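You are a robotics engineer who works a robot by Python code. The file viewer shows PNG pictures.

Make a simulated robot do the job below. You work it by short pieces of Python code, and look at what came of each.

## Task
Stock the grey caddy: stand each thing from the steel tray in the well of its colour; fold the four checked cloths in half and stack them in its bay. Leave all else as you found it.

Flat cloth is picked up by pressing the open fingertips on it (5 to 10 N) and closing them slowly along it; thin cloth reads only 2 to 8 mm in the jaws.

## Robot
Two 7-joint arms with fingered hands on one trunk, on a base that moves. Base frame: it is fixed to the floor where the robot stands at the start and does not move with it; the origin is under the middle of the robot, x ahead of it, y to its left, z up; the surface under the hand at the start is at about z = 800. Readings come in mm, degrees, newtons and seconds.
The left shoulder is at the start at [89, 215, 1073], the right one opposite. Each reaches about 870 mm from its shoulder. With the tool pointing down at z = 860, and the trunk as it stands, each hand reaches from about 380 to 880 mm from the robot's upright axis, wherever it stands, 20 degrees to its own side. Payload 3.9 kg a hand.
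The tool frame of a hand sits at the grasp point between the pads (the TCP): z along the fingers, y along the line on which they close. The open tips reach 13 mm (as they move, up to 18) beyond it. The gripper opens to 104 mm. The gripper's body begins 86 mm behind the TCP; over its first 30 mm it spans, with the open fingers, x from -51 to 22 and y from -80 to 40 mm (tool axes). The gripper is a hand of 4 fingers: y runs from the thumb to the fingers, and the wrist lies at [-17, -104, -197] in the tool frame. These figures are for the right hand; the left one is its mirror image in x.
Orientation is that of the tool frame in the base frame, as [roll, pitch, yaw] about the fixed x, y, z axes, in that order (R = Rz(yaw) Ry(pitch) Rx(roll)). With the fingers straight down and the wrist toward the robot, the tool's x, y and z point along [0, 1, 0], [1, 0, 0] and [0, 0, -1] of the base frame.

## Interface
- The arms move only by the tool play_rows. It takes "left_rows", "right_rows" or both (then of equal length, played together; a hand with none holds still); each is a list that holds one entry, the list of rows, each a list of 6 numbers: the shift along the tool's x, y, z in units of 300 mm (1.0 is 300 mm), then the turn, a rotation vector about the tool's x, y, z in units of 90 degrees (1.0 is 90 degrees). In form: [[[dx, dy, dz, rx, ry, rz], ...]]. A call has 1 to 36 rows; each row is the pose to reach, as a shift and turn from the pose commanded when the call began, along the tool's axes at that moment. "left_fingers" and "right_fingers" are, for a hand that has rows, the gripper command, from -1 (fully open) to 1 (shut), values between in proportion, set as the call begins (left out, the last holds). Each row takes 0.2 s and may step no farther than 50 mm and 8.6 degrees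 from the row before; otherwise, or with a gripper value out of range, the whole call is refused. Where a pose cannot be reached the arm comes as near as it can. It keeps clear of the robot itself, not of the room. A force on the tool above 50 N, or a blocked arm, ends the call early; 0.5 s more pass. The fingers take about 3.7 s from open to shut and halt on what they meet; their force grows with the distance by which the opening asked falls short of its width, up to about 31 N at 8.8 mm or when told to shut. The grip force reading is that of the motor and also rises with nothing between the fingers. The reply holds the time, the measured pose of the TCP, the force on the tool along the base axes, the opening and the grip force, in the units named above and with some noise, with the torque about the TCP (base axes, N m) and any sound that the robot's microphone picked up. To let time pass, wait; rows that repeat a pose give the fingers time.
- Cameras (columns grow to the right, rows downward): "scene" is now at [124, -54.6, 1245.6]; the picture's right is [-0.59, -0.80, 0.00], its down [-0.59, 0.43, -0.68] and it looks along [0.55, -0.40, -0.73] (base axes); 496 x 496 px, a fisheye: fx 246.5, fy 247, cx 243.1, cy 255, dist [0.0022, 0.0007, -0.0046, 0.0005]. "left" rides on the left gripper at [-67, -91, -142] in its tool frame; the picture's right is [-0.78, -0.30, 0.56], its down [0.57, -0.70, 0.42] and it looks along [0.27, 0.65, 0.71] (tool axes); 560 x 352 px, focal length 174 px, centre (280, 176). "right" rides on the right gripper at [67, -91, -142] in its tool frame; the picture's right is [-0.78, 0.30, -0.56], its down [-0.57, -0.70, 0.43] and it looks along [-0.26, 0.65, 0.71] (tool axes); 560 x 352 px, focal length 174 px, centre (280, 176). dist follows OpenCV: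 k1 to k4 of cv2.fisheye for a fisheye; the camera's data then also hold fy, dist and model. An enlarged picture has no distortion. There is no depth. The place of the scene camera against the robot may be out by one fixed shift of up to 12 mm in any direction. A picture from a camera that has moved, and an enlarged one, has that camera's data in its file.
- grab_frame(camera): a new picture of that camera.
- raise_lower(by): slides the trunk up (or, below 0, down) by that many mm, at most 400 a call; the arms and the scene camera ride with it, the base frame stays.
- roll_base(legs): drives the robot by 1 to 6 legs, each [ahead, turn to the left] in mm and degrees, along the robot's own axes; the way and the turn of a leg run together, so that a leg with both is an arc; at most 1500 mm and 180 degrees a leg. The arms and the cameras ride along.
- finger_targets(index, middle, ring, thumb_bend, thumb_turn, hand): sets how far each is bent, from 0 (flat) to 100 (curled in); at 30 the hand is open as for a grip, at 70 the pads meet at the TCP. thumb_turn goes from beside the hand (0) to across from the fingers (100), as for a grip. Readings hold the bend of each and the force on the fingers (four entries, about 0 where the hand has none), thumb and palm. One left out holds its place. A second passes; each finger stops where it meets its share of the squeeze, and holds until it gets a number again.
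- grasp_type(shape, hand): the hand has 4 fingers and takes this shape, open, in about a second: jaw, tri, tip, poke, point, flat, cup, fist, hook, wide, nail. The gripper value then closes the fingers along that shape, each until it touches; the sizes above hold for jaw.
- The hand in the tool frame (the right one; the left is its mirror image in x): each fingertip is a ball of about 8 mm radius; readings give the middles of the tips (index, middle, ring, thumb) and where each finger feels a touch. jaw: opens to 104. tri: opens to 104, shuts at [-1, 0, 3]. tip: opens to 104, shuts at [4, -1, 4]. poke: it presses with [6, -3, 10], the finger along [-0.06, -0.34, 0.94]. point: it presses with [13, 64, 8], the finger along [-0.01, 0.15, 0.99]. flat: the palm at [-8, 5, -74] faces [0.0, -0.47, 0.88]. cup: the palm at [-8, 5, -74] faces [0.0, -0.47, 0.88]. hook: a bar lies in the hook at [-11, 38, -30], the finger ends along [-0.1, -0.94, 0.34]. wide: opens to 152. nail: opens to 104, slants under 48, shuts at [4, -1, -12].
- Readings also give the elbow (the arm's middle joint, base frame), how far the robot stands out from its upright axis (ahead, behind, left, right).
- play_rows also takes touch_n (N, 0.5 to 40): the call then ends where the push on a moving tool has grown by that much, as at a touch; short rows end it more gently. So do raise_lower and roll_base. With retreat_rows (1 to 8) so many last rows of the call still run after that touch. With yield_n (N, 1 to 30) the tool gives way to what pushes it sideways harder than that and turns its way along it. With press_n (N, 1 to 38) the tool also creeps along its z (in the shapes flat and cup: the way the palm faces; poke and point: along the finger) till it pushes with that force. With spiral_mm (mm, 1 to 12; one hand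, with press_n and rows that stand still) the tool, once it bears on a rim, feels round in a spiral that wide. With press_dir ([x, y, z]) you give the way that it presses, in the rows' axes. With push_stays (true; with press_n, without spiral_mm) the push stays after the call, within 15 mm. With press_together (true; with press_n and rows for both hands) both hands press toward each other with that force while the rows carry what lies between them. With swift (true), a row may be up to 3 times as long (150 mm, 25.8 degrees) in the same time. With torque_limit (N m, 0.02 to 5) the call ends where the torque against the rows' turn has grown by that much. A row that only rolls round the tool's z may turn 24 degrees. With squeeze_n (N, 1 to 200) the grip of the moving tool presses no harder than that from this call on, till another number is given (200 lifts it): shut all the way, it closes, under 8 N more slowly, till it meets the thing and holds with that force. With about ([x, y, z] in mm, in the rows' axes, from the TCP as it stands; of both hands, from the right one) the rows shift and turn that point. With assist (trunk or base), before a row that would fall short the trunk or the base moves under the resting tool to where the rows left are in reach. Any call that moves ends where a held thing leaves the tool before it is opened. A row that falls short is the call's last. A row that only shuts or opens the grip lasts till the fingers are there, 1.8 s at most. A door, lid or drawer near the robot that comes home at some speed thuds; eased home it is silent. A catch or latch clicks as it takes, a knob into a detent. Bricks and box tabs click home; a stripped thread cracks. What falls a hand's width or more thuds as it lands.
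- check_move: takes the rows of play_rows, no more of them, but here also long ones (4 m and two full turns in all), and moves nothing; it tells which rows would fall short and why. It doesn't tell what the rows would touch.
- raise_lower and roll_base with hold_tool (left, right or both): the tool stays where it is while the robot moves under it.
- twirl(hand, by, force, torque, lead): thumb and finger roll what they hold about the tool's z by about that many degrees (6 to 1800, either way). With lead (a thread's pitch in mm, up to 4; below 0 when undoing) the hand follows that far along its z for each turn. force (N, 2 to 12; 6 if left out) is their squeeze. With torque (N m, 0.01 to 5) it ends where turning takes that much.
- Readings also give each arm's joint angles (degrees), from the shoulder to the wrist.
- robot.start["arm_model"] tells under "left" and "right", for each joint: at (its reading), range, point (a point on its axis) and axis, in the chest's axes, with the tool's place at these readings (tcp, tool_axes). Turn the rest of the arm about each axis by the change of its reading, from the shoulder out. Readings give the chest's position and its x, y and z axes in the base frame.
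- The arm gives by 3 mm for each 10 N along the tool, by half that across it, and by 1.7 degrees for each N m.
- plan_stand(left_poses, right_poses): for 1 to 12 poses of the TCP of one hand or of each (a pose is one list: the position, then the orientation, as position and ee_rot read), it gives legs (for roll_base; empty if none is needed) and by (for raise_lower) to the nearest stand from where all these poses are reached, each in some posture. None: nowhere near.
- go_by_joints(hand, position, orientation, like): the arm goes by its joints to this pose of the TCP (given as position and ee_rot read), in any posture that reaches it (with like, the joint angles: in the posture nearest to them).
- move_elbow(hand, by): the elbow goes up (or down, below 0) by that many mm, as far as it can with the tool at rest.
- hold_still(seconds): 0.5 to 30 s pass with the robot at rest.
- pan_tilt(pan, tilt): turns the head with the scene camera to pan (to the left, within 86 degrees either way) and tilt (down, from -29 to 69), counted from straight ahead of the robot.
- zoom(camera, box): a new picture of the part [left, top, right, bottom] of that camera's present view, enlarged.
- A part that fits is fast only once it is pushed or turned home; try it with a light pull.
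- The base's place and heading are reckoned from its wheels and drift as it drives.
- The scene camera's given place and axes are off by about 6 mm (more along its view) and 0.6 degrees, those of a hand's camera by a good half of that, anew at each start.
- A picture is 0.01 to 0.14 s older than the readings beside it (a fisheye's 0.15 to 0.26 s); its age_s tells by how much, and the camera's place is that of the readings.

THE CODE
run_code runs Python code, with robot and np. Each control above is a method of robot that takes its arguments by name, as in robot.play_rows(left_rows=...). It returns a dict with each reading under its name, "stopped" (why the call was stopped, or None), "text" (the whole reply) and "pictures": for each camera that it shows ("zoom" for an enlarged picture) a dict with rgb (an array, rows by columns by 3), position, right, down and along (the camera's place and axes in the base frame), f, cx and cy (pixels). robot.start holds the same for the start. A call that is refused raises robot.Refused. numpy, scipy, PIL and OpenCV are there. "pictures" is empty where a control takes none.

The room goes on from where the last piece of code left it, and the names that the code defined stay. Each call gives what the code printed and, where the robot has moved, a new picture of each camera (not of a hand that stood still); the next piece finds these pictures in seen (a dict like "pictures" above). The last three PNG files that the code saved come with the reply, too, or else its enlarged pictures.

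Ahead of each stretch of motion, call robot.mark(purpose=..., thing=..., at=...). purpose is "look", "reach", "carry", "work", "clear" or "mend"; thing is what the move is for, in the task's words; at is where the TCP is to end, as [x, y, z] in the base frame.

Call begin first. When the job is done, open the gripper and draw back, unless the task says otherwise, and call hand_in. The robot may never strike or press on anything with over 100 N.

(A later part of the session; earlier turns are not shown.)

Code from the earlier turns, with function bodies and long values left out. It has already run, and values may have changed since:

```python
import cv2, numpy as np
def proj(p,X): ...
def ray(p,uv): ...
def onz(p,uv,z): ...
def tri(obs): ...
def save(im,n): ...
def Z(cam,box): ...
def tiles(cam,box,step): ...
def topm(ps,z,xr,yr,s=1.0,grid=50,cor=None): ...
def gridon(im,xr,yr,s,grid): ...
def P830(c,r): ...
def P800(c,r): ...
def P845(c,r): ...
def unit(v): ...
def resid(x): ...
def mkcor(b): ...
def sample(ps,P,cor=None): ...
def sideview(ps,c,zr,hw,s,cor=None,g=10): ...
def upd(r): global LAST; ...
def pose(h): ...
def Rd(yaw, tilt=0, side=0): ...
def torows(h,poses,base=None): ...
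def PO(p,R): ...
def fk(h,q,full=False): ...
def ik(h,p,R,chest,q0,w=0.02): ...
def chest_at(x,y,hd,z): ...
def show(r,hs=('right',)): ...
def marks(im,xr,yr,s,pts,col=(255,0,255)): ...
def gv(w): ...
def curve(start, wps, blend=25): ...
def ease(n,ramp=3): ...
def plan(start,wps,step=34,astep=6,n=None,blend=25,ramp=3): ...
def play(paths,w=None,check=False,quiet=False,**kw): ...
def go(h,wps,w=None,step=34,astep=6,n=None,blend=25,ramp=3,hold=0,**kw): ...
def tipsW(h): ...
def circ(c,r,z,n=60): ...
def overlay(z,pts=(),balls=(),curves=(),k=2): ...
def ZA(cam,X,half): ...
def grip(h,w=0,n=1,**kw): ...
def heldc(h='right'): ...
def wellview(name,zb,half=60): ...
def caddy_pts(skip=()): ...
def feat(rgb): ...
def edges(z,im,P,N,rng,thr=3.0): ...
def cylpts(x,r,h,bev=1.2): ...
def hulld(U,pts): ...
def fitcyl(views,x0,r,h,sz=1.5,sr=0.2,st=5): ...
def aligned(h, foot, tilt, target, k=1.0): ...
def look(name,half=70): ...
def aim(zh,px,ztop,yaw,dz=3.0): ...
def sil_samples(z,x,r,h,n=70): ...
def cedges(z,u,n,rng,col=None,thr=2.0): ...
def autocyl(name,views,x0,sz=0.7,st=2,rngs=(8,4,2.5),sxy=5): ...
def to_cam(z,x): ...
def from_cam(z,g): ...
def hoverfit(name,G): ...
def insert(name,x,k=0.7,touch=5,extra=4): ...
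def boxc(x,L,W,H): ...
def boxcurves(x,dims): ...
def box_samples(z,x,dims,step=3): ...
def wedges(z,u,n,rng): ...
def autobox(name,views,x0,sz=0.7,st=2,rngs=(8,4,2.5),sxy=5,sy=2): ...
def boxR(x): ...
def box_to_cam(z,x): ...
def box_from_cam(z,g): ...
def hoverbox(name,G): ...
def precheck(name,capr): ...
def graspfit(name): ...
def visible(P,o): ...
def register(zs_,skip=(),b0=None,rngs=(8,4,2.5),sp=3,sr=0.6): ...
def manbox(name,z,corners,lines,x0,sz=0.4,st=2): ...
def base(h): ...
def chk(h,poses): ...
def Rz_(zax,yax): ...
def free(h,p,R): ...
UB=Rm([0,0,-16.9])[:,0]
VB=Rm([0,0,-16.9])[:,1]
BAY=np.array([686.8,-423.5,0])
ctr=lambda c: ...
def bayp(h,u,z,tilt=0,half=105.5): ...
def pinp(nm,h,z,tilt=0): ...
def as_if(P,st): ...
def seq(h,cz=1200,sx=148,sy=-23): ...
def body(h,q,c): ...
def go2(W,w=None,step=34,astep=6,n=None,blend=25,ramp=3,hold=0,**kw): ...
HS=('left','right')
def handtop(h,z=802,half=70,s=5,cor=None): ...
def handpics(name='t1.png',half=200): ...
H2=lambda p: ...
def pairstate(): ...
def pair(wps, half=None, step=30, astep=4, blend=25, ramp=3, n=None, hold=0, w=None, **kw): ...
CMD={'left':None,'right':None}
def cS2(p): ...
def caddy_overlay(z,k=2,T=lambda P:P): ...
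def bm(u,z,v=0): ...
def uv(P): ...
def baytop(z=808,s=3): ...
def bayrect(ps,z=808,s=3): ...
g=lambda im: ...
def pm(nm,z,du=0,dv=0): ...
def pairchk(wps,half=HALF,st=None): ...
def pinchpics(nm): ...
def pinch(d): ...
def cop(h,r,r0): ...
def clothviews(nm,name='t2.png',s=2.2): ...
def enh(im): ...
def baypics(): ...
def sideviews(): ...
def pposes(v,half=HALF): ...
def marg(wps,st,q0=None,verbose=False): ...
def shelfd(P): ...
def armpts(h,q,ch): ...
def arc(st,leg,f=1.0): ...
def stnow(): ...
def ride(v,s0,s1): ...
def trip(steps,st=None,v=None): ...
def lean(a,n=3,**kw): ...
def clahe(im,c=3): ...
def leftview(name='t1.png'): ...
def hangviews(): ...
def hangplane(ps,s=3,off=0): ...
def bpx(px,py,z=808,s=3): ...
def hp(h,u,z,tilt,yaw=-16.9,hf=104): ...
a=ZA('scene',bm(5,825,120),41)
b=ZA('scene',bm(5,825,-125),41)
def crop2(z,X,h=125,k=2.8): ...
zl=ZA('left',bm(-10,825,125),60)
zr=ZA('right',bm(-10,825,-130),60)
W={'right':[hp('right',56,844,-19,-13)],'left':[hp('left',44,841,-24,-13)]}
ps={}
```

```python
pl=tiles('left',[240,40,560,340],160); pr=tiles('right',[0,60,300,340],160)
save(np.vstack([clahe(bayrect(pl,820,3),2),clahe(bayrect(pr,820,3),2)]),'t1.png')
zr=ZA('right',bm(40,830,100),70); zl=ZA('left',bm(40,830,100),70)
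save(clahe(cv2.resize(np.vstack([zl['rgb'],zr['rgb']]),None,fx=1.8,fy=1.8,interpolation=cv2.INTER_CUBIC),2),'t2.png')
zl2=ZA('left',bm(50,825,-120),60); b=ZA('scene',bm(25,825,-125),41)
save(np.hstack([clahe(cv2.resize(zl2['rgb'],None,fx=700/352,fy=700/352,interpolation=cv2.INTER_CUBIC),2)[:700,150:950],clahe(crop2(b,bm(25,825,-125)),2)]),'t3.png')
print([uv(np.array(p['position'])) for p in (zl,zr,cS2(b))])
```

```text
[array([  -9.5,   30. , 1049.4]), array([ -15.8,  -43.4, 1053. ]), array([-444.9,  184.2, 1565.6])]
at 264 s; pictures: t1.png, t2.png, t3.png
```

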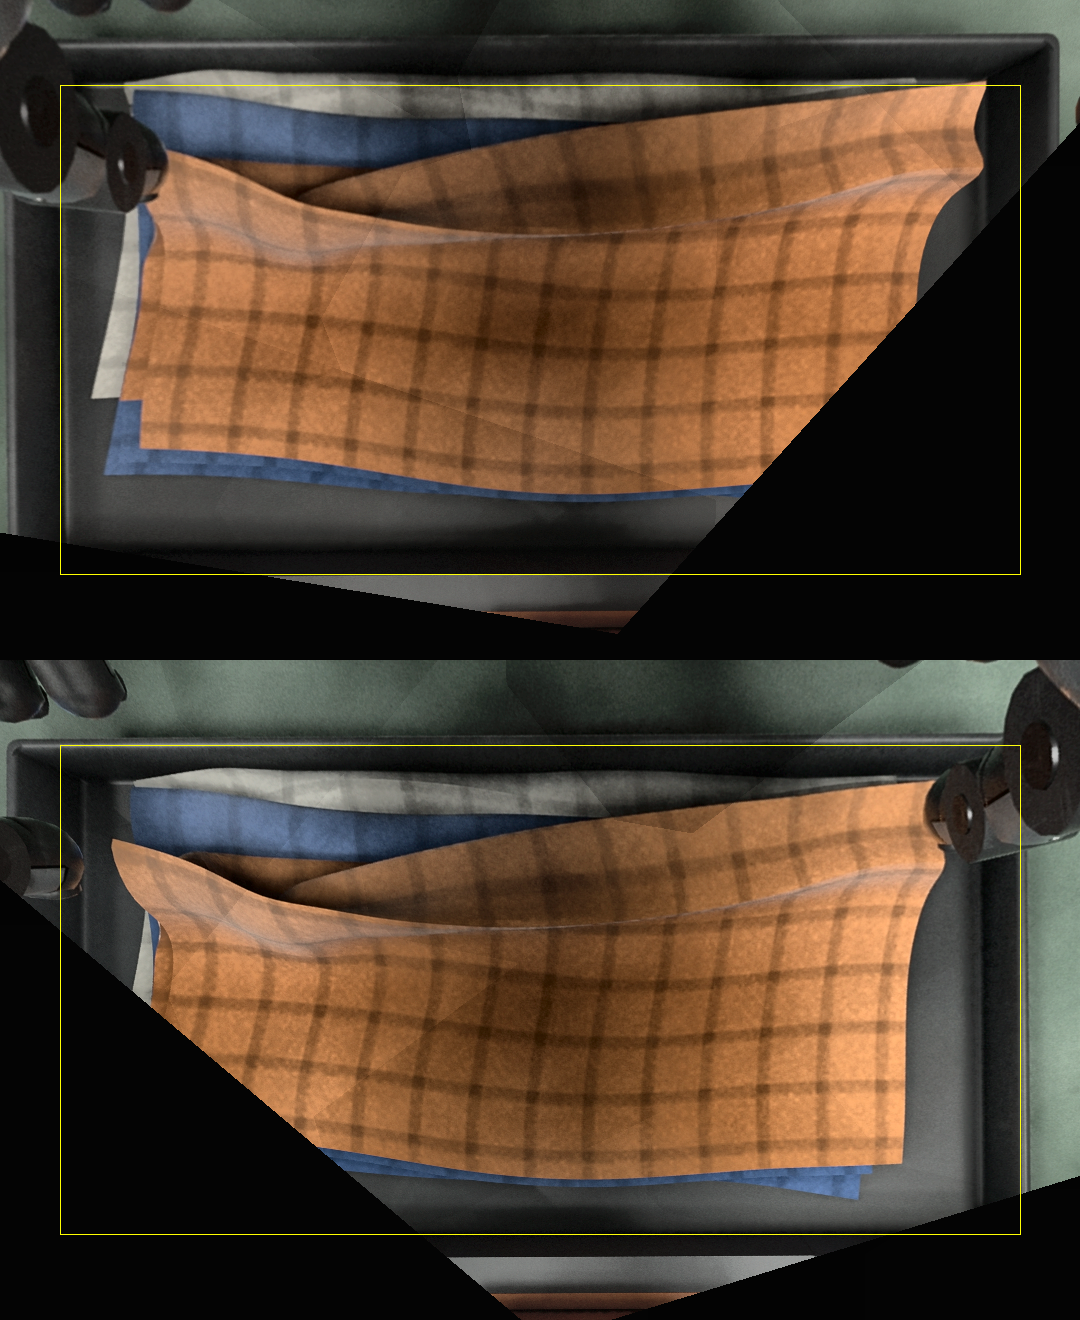

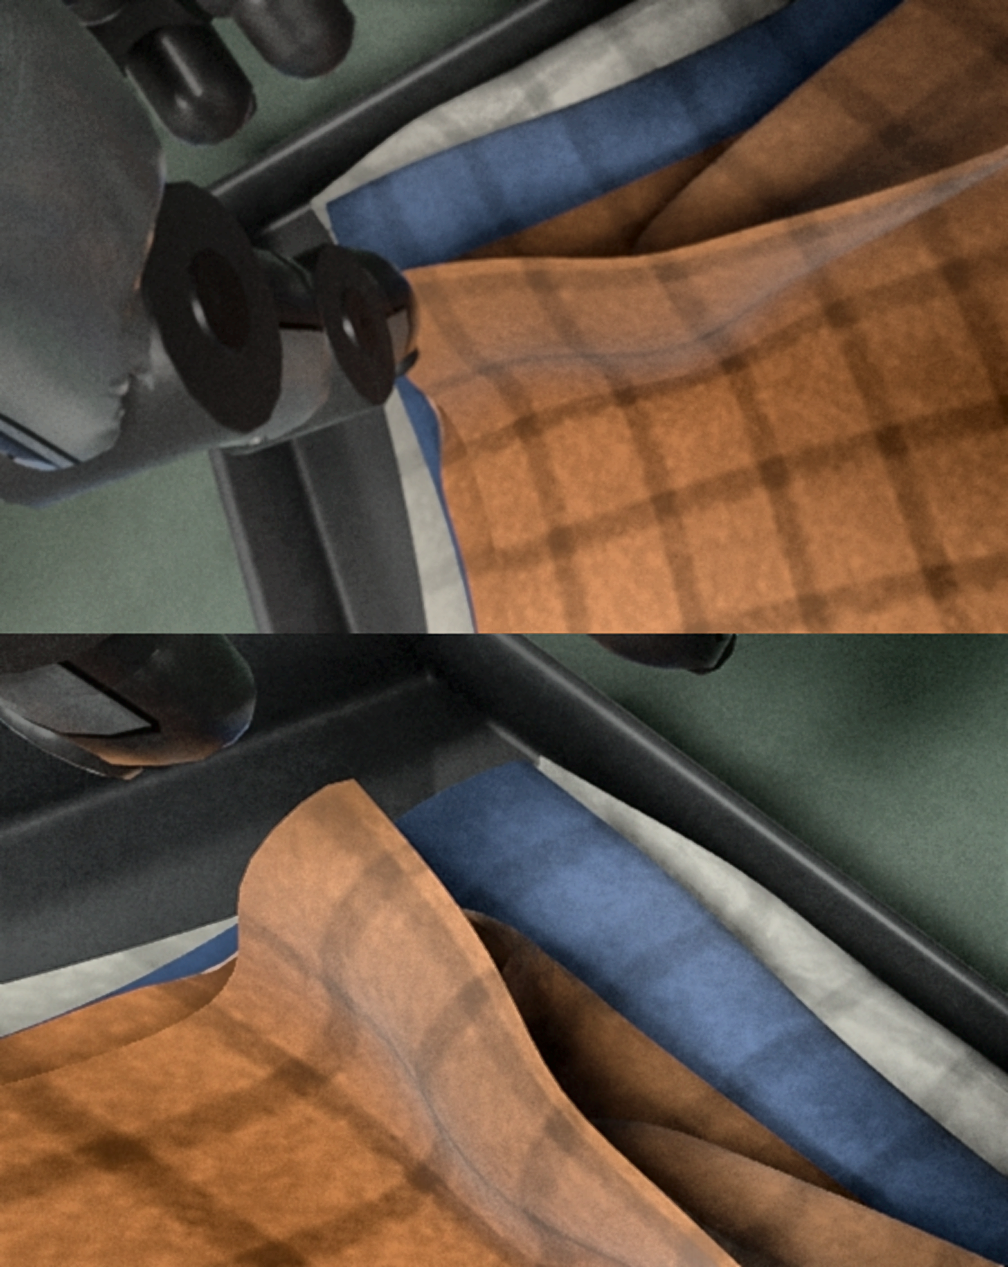

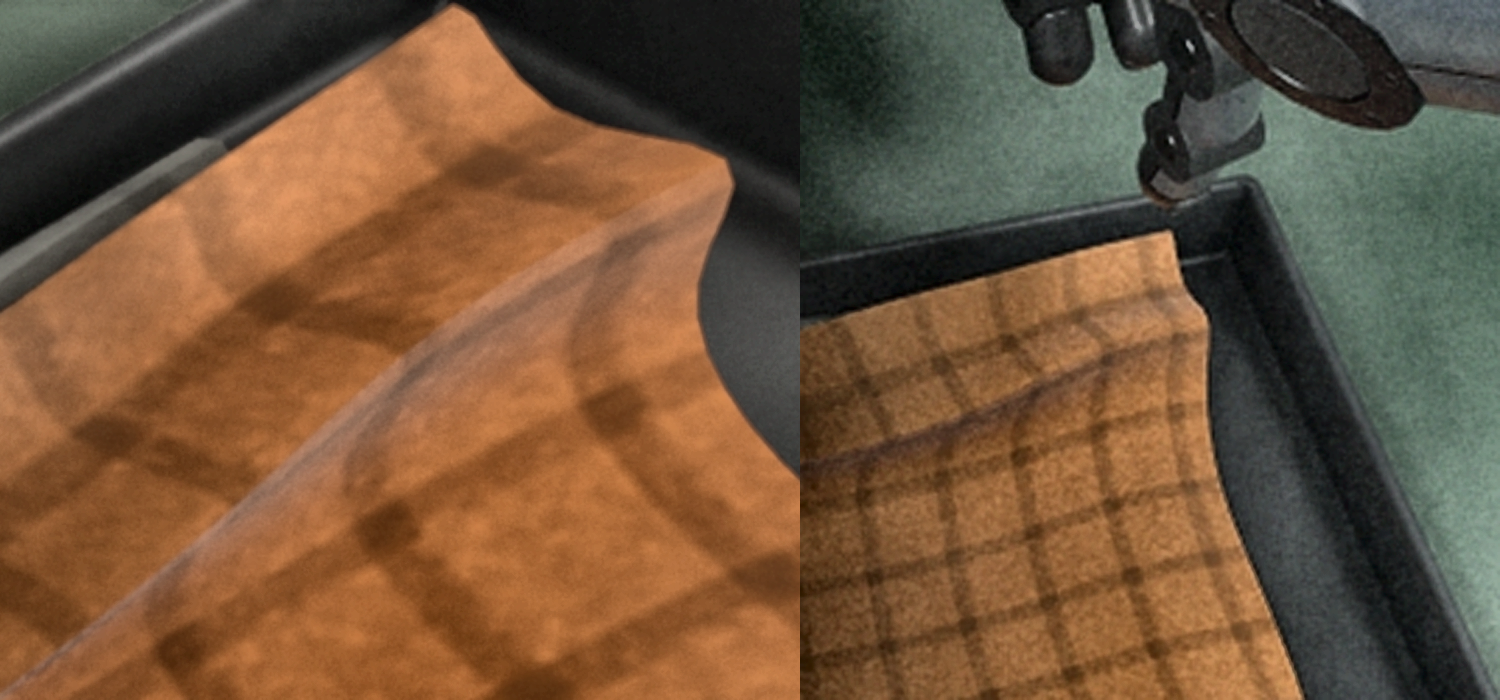

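```python
def T2(a,b): 
    X,e=tri([(zl,np.array(a)/1.8),(zr,(np.array(b)-[0,634])/1.8)]); return uv(X),e
for nm,a,b in [('flat10 v1',(528,425),(305,1075)),('flat10 v2',(625,398),(420,1180)),('flat11 v1',(565,540),(115,1153)),('9 v1',(490,370),(333,972)),('9 v2',(590,352),(420,1072)),('crest v1',(428,270),(402,842)),('crest v2',(529,258),(492,985)),('crest v3',(660,258),(570,1118)),('blue corner',(330,203),(525,762))]:
    print(nm,T2(a,b))
zl3=ZA('left',bm(45,828,-95),55); zr3=ZA('right',bm(45,828,-95),55)
save(clahe(cv2.resize(np.vstack([zl3['rgb'],zr3['rgb']]),None,fx=1.8,fy=1.8,interpolation=cv2.INTER_CUBIC),2),'t2.png')
```

```text
flat10 v1 (array([ 20.3, 112.6, 817. ]), [5.0, 5.0])
flat10 v2 (array([ 17.3,  93.8, 817.3]), [5.3, 5.3])
flat11 v1 (array([  1.1, 114.9, 815.8]), [5.0, 5.0])
9 v1 (array([ 28.2, 107.5, 839. ]), [4.2, 4.2])
9 v2 (array([ 23. ,  88.6, 844.7]), [4.1, 4.1])
crest v1 (array([ 40.9, 102.4, 861.2]), [4.7, 4.7])
crest v2 (array([ 35.6,  87.6, 855.8]), [5.9, 5.9])
crest v3 (array([ 27.2,  68.9, 857. ]), [5.3, 5.3])
blue corner (array([ 67.4, 125.3, 836.5]), [5.6, 5.6])
at 264 s; pictures: t2.png
```

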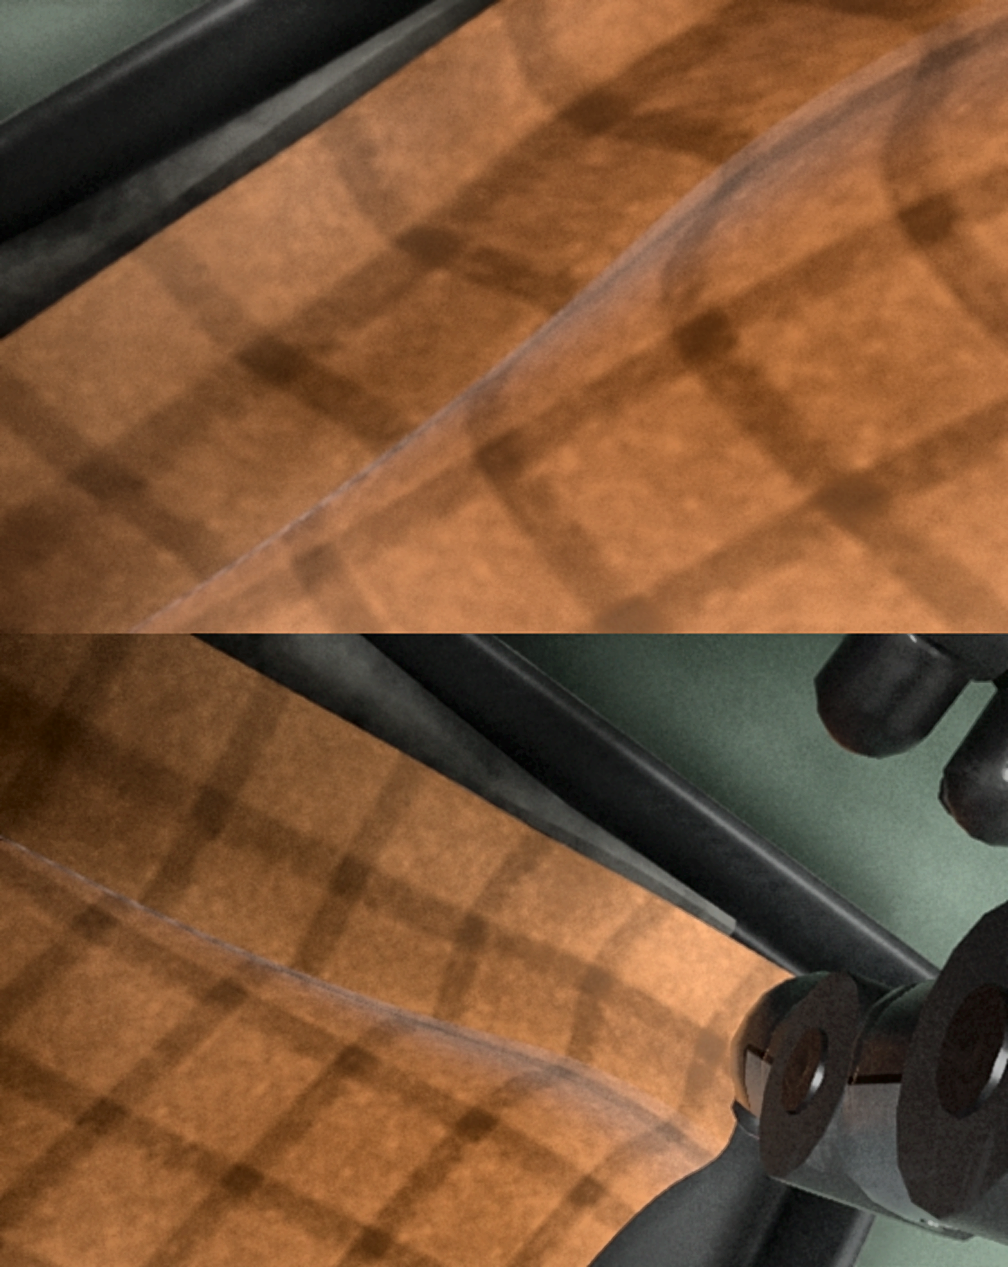

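```python
def T3(a,b): 
    X,e=tri([(zl3,np.array(a)/1.8),(zr3,(np.array(b)-[0,634])/1.8)]); return uv(X),e[0]
L9=[(925,222),(705,340),(497,458),(312,566)]; R9=[(583,1193),(475,1125),(353,1060),(225,992),(95,920)]
L7=[(595,112),(428,245),(272,360),(105,483)]; R7=[(708,1050),(595,982),(472,932),(348,873),(213,808)]
L8=[(925,70),(690,215),(495,385)]; R8=[(668,1130),(555,1075),(425,1022),(283,970)]
L10=[(852,497),(625,612)]; R10=[(372,1245),(240,1180),(105,1112)]
for k in (0,1):
    print('offset',k)
    for nm,A,B in (('9',L9,R9),('8',L8,R8),('7',L7,R7)):
        print(nm,[T3(a,b)[0] for a,b in zip(A,B[k:])])
    print('10',[T3(a,b)[0] for a,b in zip(L10,R10[k:])])
print('fold',[T3(a,b)[0] for a,b in zip([(510,0),(325,120),(140,243)],[(668,892),(540,835),(408,755)])])
```

```text
offset 0
9 [array([  29. , -114.4,  833.4]), array([ 28.9, -97.6, 830.3]), array([ 27.8, -79.6, 827.4]), array([ 26.2, -61. , 827. ])]
8 [array([  38.8, -116.7,  845. ]), array([  38.6, -101.8,  836.7]), array([ 35.9, -85.2, 826.1])]
7 [array([  68.4, -137.3,  785. ]), array([  64.4, -113. ,  787. ]), array([ 59. , -90. , 790.6]), array([ 56.8, -68.8, 783.9])]
10 [array([ 10.5, -94.4, 830.2]), array([  9.3, -76.2, 827.9])]
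offset 1
9 [array([ 20.9, -86.8, 874.6]), array([ 20. , -72. , 874.3]), array([ 19. , -57.3, 872.6]), array([ 17.9, -42.7, 871.6])]
8 [array([ 28.3, -89.1, 883.5]), array([ 26.7, -74.8, 880.4]), array([ 23.8, -60.6, 874.1])]
7 [array([ 48.2, -96.6, 849.1]), array([ 44.5, -79.5, 848.5]), array([ 41.2, -62.3, 850.2]), array([ 38.7, -45. , 848.1])]
10 [array([  5.2, -69.4, 874.4]), array([  4.4, -55. , 872.2])]
fold [array([ 61.6, -97.9, 853. ]), array([ 57.6, -78.4, 856.2]), array([ 55.1, -58.8, 858.3])]
at 264 s; pictures: none, as the robot has not moved
```

```python
def bp(u,v,z): return BAY+u*UB+v*VB+[0,0,z]
robot.mark(purpose='mend',thing='orange checked cloth',at=list(map(float,bp(32,95,853))))
r=go('left',[(bp(34,96,884),Rd(-21,-4),10),(bp(32,95,853),Rd(-23,-3))],w=44,step=14,astep=4,hold=1)
def closeups(X,name='t2.png',hf=60):
    zl=ZA('left',X,hf); zr=ZA('right',X,hf)
    save(clahe(cv2.resize(np.vstack([zl['rgb'],zr['rgb']]),None,fx=1.8,fy=1.8,interpolation=cv2.INTER_CUBIC),2),name); return zl,zr
zl,zr=closeups(bp(32,95,848),hf=75)
```

```text
t 266.4 stopped: None
left pos [745.3, -341.9, 853.2] rot [-177.1, 0.2, 67.3] F [0.2, 0.2, 0.2] T [-0.02, 0.02, -0.01] w 43.2 gf 0.0
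   tips [[-9.0, 30.2, 3.2], [11.8, 29.6, 3.8], [29.9, -6.9, -54.2], [0.4, -30.7, 3.2]] ff [0.1, 0.0, 0.0, 0.0, 0.0, 0.1] q [35.9, 13.6, -60.2, 64.0, 5.4, -58.9, 73.6] elbow [550.1, 28.1, 1142.0]
at 266 s; pictures: scene, left, t2.png
```

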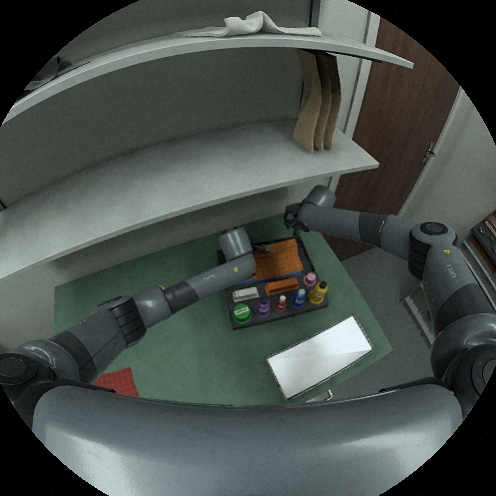

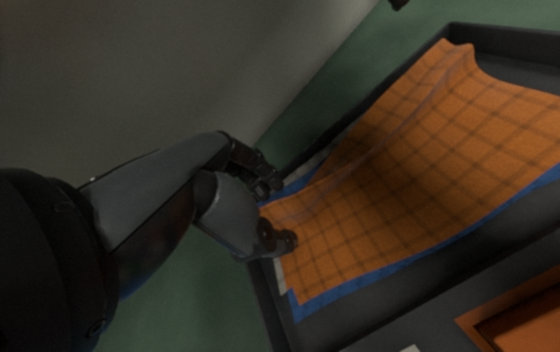

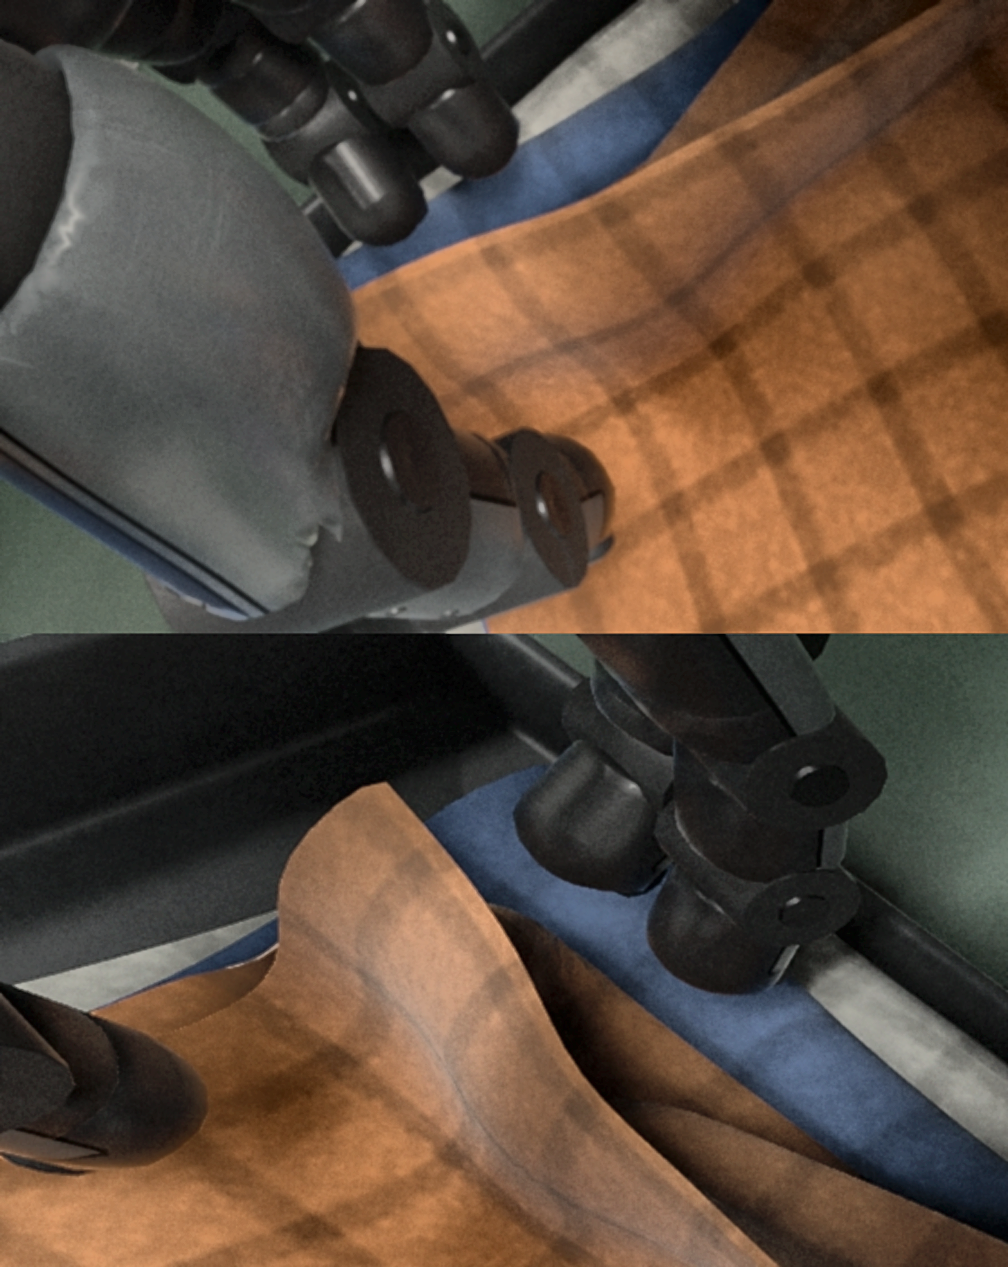

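```python
def T2(a,b): 
    X,e=tri([(zl,np.array(a)/1.8),(zr,(np.array(b)-[0,634])/1.8)]); return uv(X),e[0]
for nm,a,b in [('index',(465,128),(720,935)),('middle',(370,195),(590,830)),('thumb',(570,480),(150,1105)),('crest v1',(368,280),(428,840)),('crest v2',(478,240),(508,952)),('crest v3',(608,198),(592,1098)),('9 v2',(562,345),(442,1065)),('10 v2',(625,405),(450,1155))]:
    print(nm,T2(a,b))
print([uv(t) for t in tipsW('left')])
```

```text
index (array([ 48.6,  76.1, 866.4]), 3.8)
middle (array([ 48.9,  93.6, 868.7]), 3.9)
thumb (array([ -3.1,  88.4, 863.9]), 3.0)
crest v1 (array([ 35.3,  98.4, 870.9]), 3.9)
crest v2 (array([ 29.7,  82.2, 870.2]), 2.8)
crest v3 (array([ 21.6,  63.4, 869.9]), 3.1)
9 v2 (array([ 17.9,  84.5, 853.7]), 2.8)
10 v2 (array([ 12.4,  85.9, 835.5]), 3.5)
[array([ 61.2,  83.1, 848.5]), array([ 62.7, 103.8, 847.9]), array([ 31.2, 125.4, 907.6]), array([  1.6,  98.6, 851.6])]
at 266 s; pictures: none, as the robot has not moved
```

```python
p,R=base('left'); q=bp(35,94,845)
r=play({'left':[((p+q)/2,R),(q,R),(q,R),(q,R)]},w=0)
zl,zr=closeups(bp(32,95,848),hf=75)
```

```text
t 267.6 stopped: None
left pos [748.3, -343.9, 845.6] rot [-177.1, 0.2, 67.3] F [0.1, 0.2, -0.1] T [-0.04, 0.0, -0.01] w 12.4 gf 0.0
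   tips [[-8.0, 14.9, 4.7], [11.2, 12.9, 3.7], [29.9, -6.9, -54.2], [0.7, -16.8, 2.9]] ff [0.0, 0.0, 0.1, 0.0, 0.0, 0.0] q [36.5, 12.6, -60.5, 61.1, 5.4, -57.2, 73.8] elbow [548.1, 22.0, 1142.8]
at 268 s; pictures: scene, left, t2.png
```

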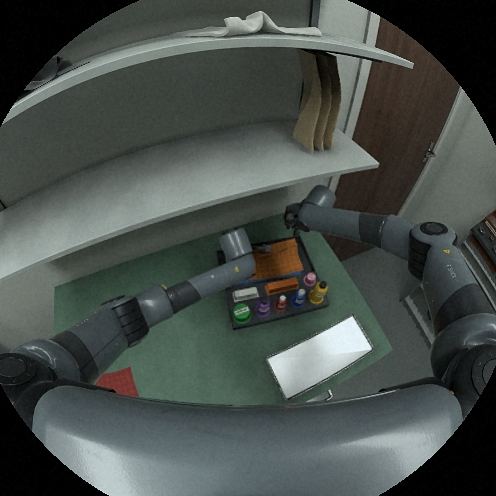

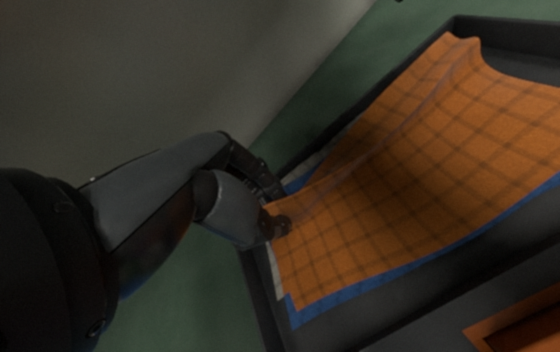

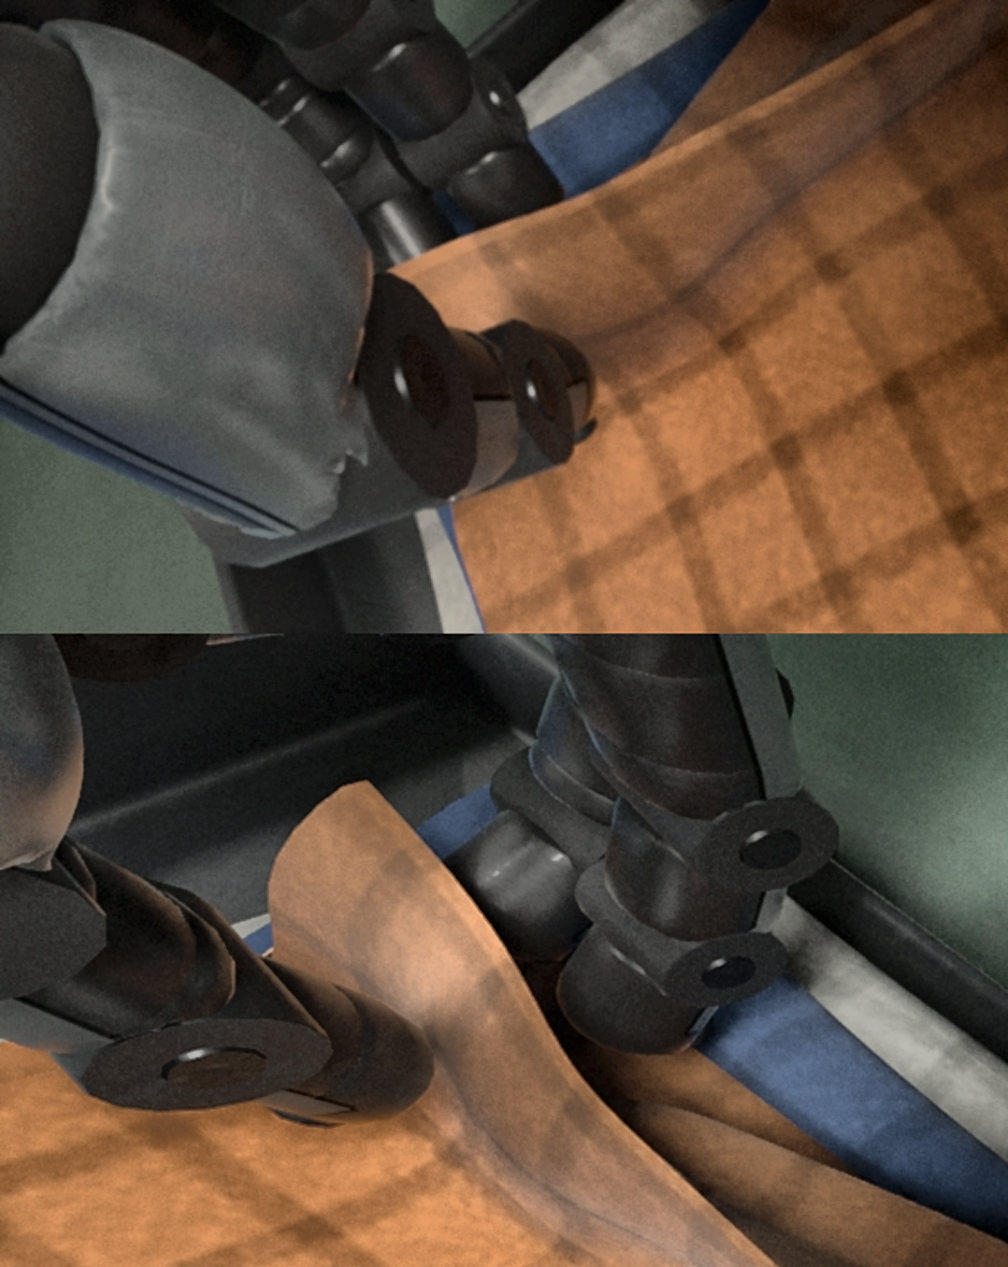

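```python
r=grip('left',0,n=2)
zl,zr=closeups(bp(32,95,848),'t3.png',hf=75)
print(r['left_grip_width'],r['left_finger_force'])
```

```text
t 269.6 stopped: None
left pos [748.3, -343.8, 845.6] rot [-177.1, 0.2, 67.3] F [0.2, 0.1, -0.1] T [-0.04, -0.01, -0.02] w 0.0 gf 30.8
   tips [[-7.5, 5.5, 5.6], [11.7, 3.2, 4.5], [29.9, -5.2, -63.2], [-0.2, -11.8, 3.7]] ff [0.0, 0.0, 0.1, 0.0, 0.0, 0.0] q [36.5, 12.6, -60.5, 61.1, 5.4, -57.2, 73.8] elbow [548.1, 22.0, 1142.8]
0.0 30.8
at 270 s; pictures: scene, left, t3.png
```

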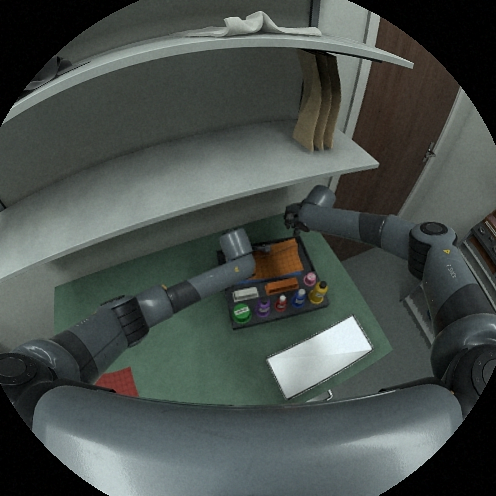

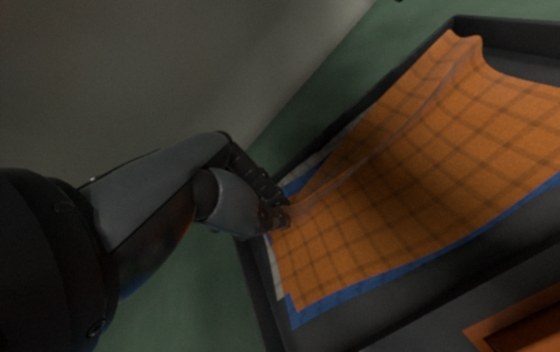

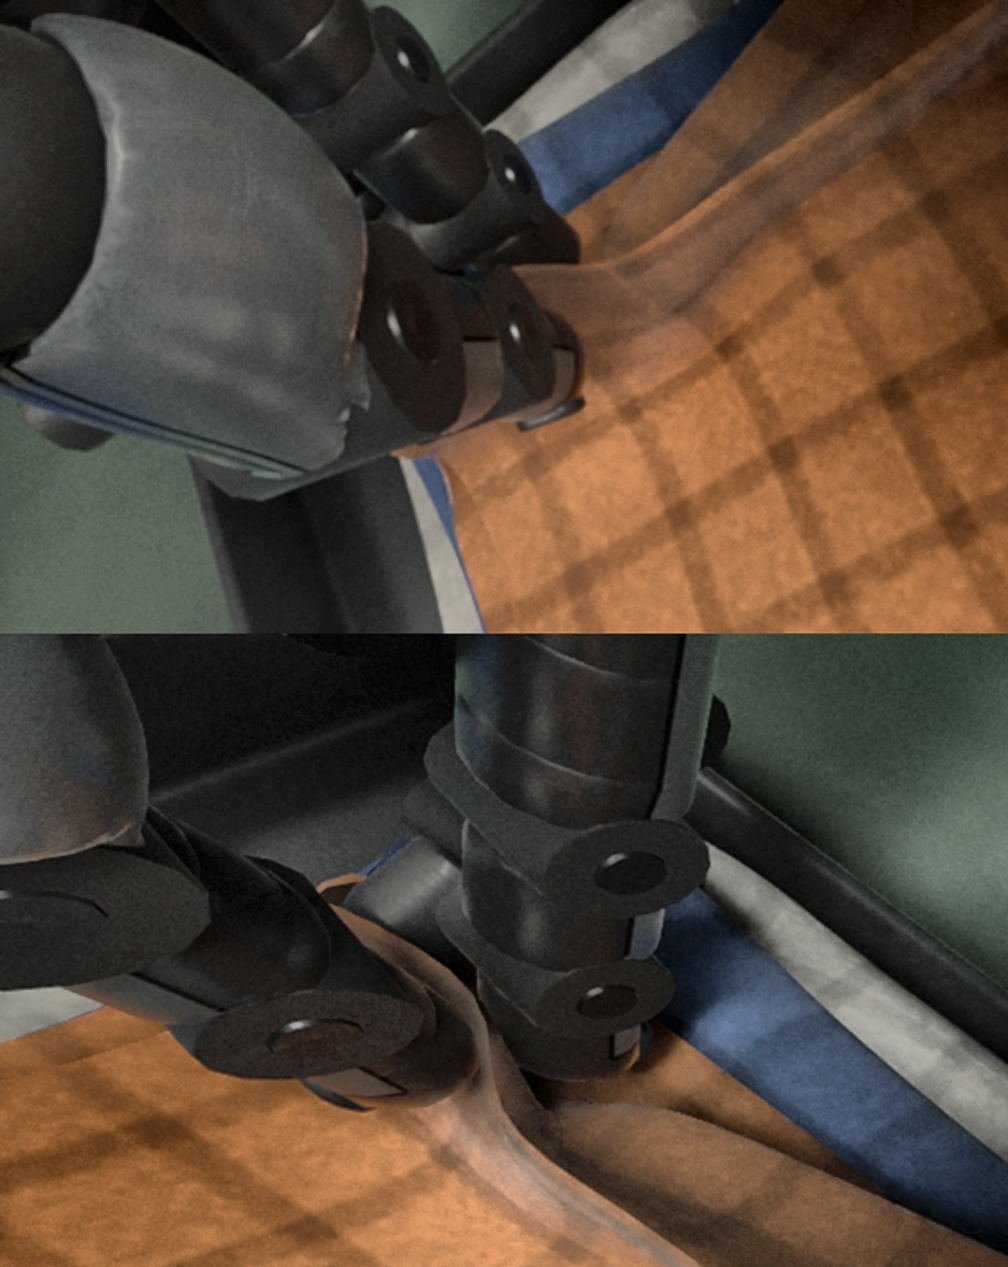

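```python
r=go('left',[(bp(26,94,895),Rd(-19,-2))],step=14,astep=3)
def bothrect(z=825,name='t1.png'):
    pl=tiles('left',[240,20,560,340],170); pr=tiles('right',[0,20,320,340],170)
    save(np.vstack([clahe(bayrect(pl,z,2.6),2),clahe(bayrect(pr,z,2.6),2)]),name)
bothrect()
save(clahe(np.vstack([Z('left',[240,0,560,250])['rgb'],Z('right',[0,40,320,290])['rgb']]),2),'t2.png')
save(g(baytop()),'t3.png')
```

```text
t 271.5 stopped: None
left pos [739.2, -341.1, 895.2] rot [-177.9, 0.2, 70.9] F [0.1, 0.3, -0.1] T [-0.06, 0.0, -0.05] w 0.0 gf 30.9
   tips [[-7.5, 5.5, 5.6], [11.7, 3.2, 4.5], [29.9, -5.2, -63.2], [-0.2, -11.8, 3.7]] ff [0.1, 0.0, 0.1, 0.0, 0.0, 0.0] q [35.5, 15.8, -58.4, 73.4, 4.6, -68.1, 75.7] elbow [554.9, 38.1, 1143.1]
at 272 s; pictures: scene, left, t1.png, t2.png, t3.png
```

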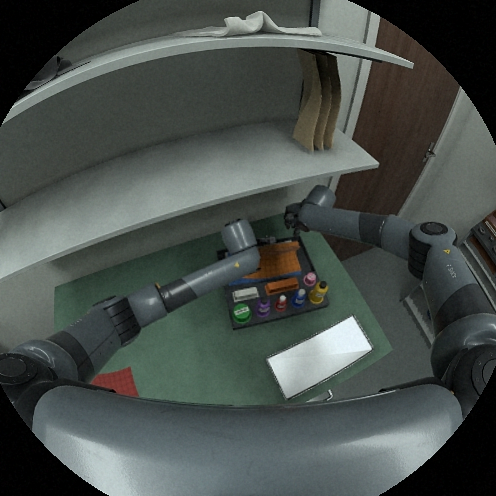

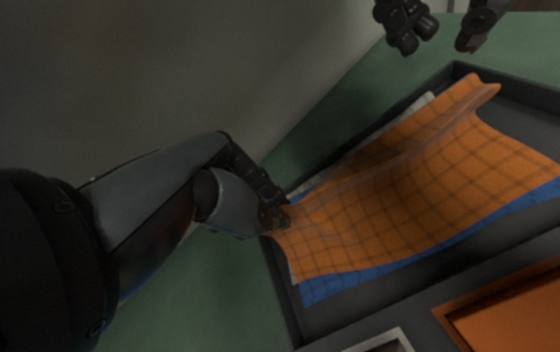

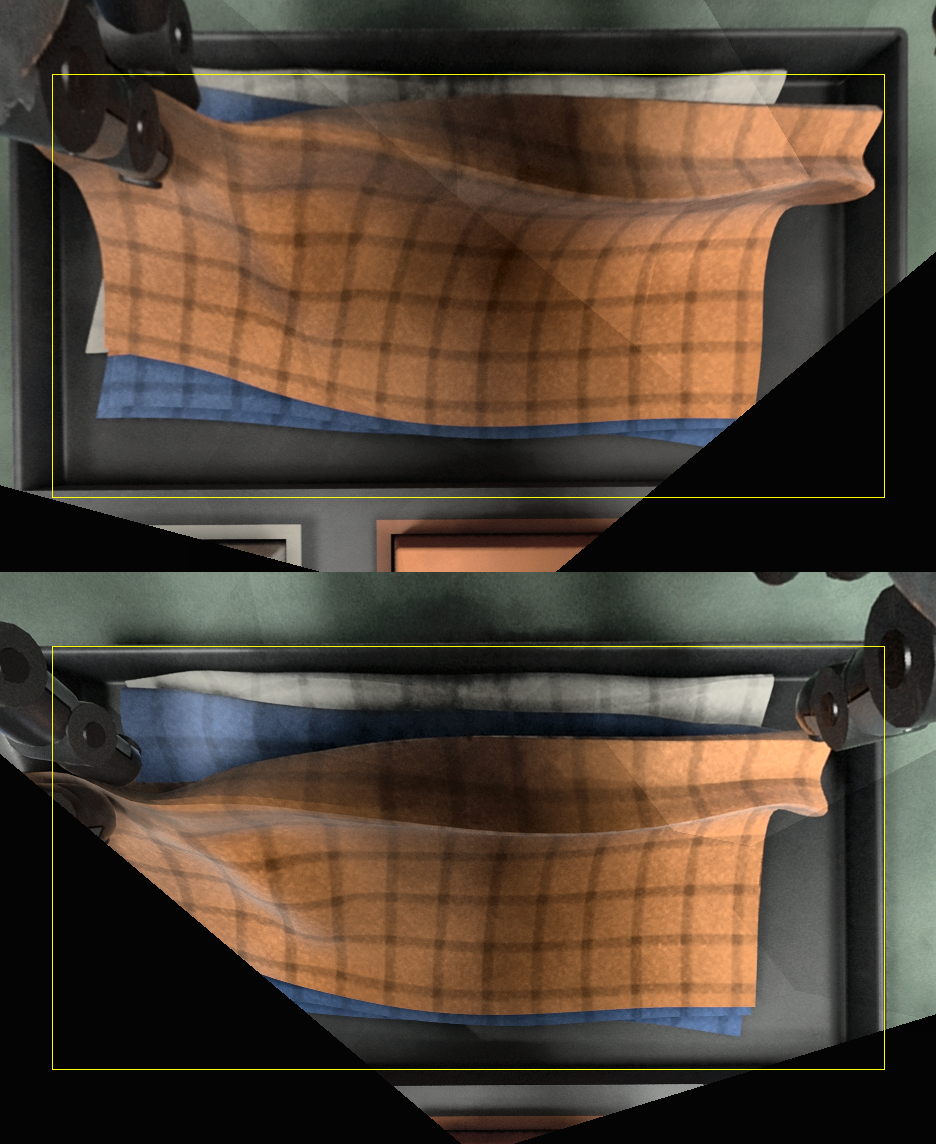

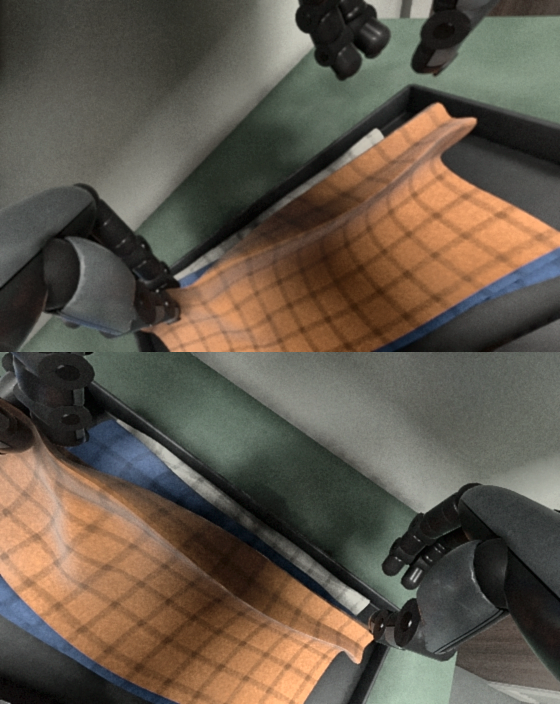

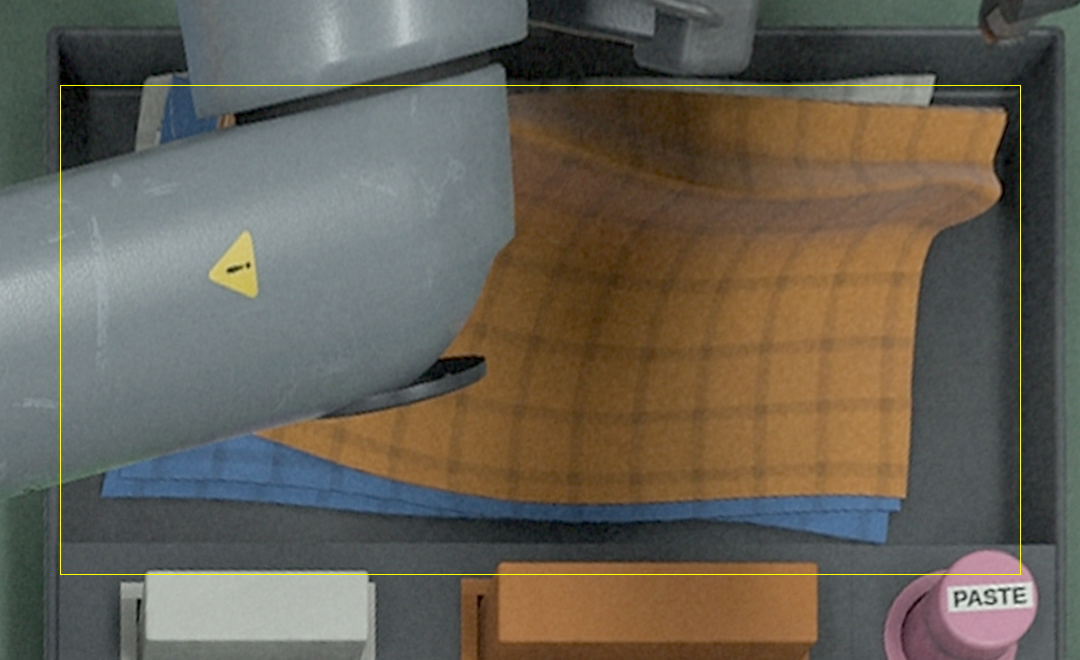

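```python
robot.mark(purpose='mend',thing='orange checked cloth',at=list(map(float,bp(14,-98,858))))
r=go('right',[(bp(18,-98,893),Rd(-15,-2),8),(bp(13,-98,876),Rd(-15,0))],w=19,step=14,astep=4,hold=1)
zl,zr=closeups(bp(20,-98,862),hf=60)
```

```text
t 273.2 stopped: None
right pos [670.5, -521.3, 876.6] rot [-179.8, 0.2, 75.1] F [0.1, -0.6, -0.2] T [0.08, -0.01, 0.06] w 19.6 gf 0.1
   tips [[7.5, 17.6, 4.4], [-11.2, 17.3, 3.7], [-30.1, -7.3, -54.5], [0.1, -17.7, 1.7]] ff [0.0, 0.0, 0.0, 0.1, 0.0, 0.0] q [50.5, 46.5, -86.7, 77.8, 28.3, -29.0, 65.7] elbow [262.1, -530.9, 1245.9]
at 273 s; pictures: scene, right, t2.png
```

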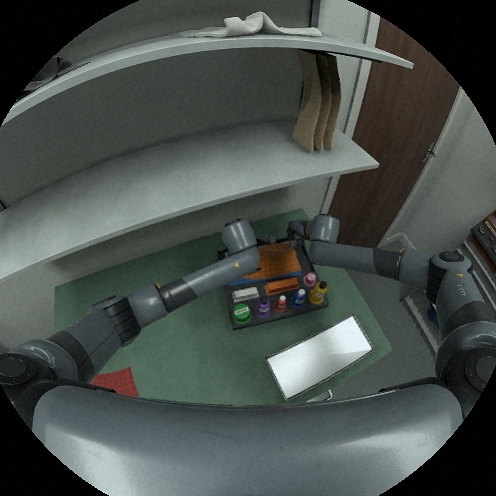

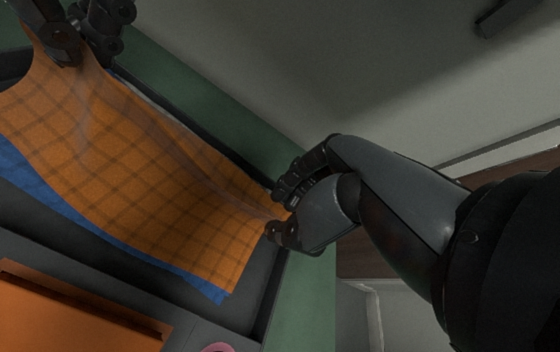

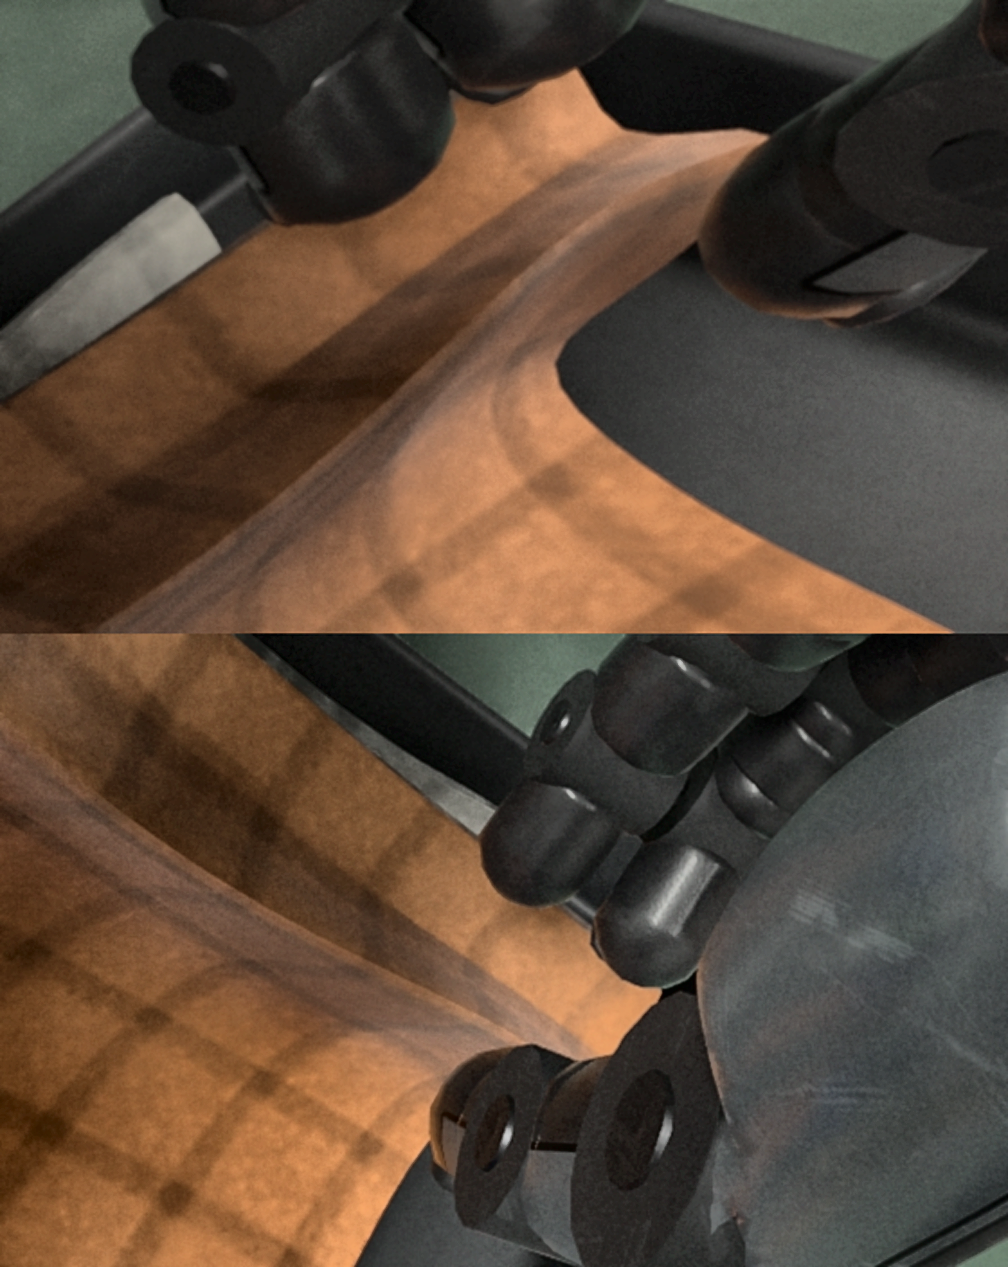

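```python
for nm,a,b in [('index',(365,150),(540,848)),('middle',(540,25),(652,925)),('thumb',(778,245),(485,1115)),('far corner',(578,70),(662,992)),('far v12',(325,222),(512,900)),('far v11',(168,303),(432,812)),('far v10',(15,400),(335,725)),
   ('valley v11',(265,390),(355,915)),('valley v10',(125,490),(262,835)),('near v11',(405,385),(345,955)),('near v10',(270,500),(250,905)),('10 v13',(553,483),(362,1147)),('10 v12',(402,585),(263,1085))]:
    print(nm,T2(a,b))
print([uv(t) for t in tipsW('right')])
```

```text
index (array([ 30.4, -91.4, 879.6]), 5.5)
middle (array([  33. , -111.7,  876.4]), 4.9)
thumb (array([  -0.8, -100.4,  874.7]), 6.3)
far corner (array([  39.5, -128.2,  854.4]), 4.1)
far v12 (array([  38.9, -100.2,  855.9]), 6.5)
far v11 (array([ 40.5, -82.4, 859.3]), 6.4)
far v10 (array([ 41.4, -63.9, 860.5]), 6.2)
valley v11 (array([ 23.8, -80.4, 856.1]), 8.0)
valley v10 (array([ 24.8, -64.1, 855.6]), 7.0)
near v11 (array([  8.3, -77.1, 872.3]), 7.2)
near v10 (array([  9.6, -65.4, 865.8]), 6.7)
10 v13 (array([   9.7, -106. ,  824.8]), 6.7)
10 v12 (array([  9.9, -88.7, 823.1]), 6.6)
[array([ 30.1, -90.2, 872.1]), array([  30.5, -108.9,  872.9]), array([   6.8, -128.5,  931.2]), array([ -4.9, -98.8, 875. ])]
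at 273 s; pictures: none, as the robot has not moved
```

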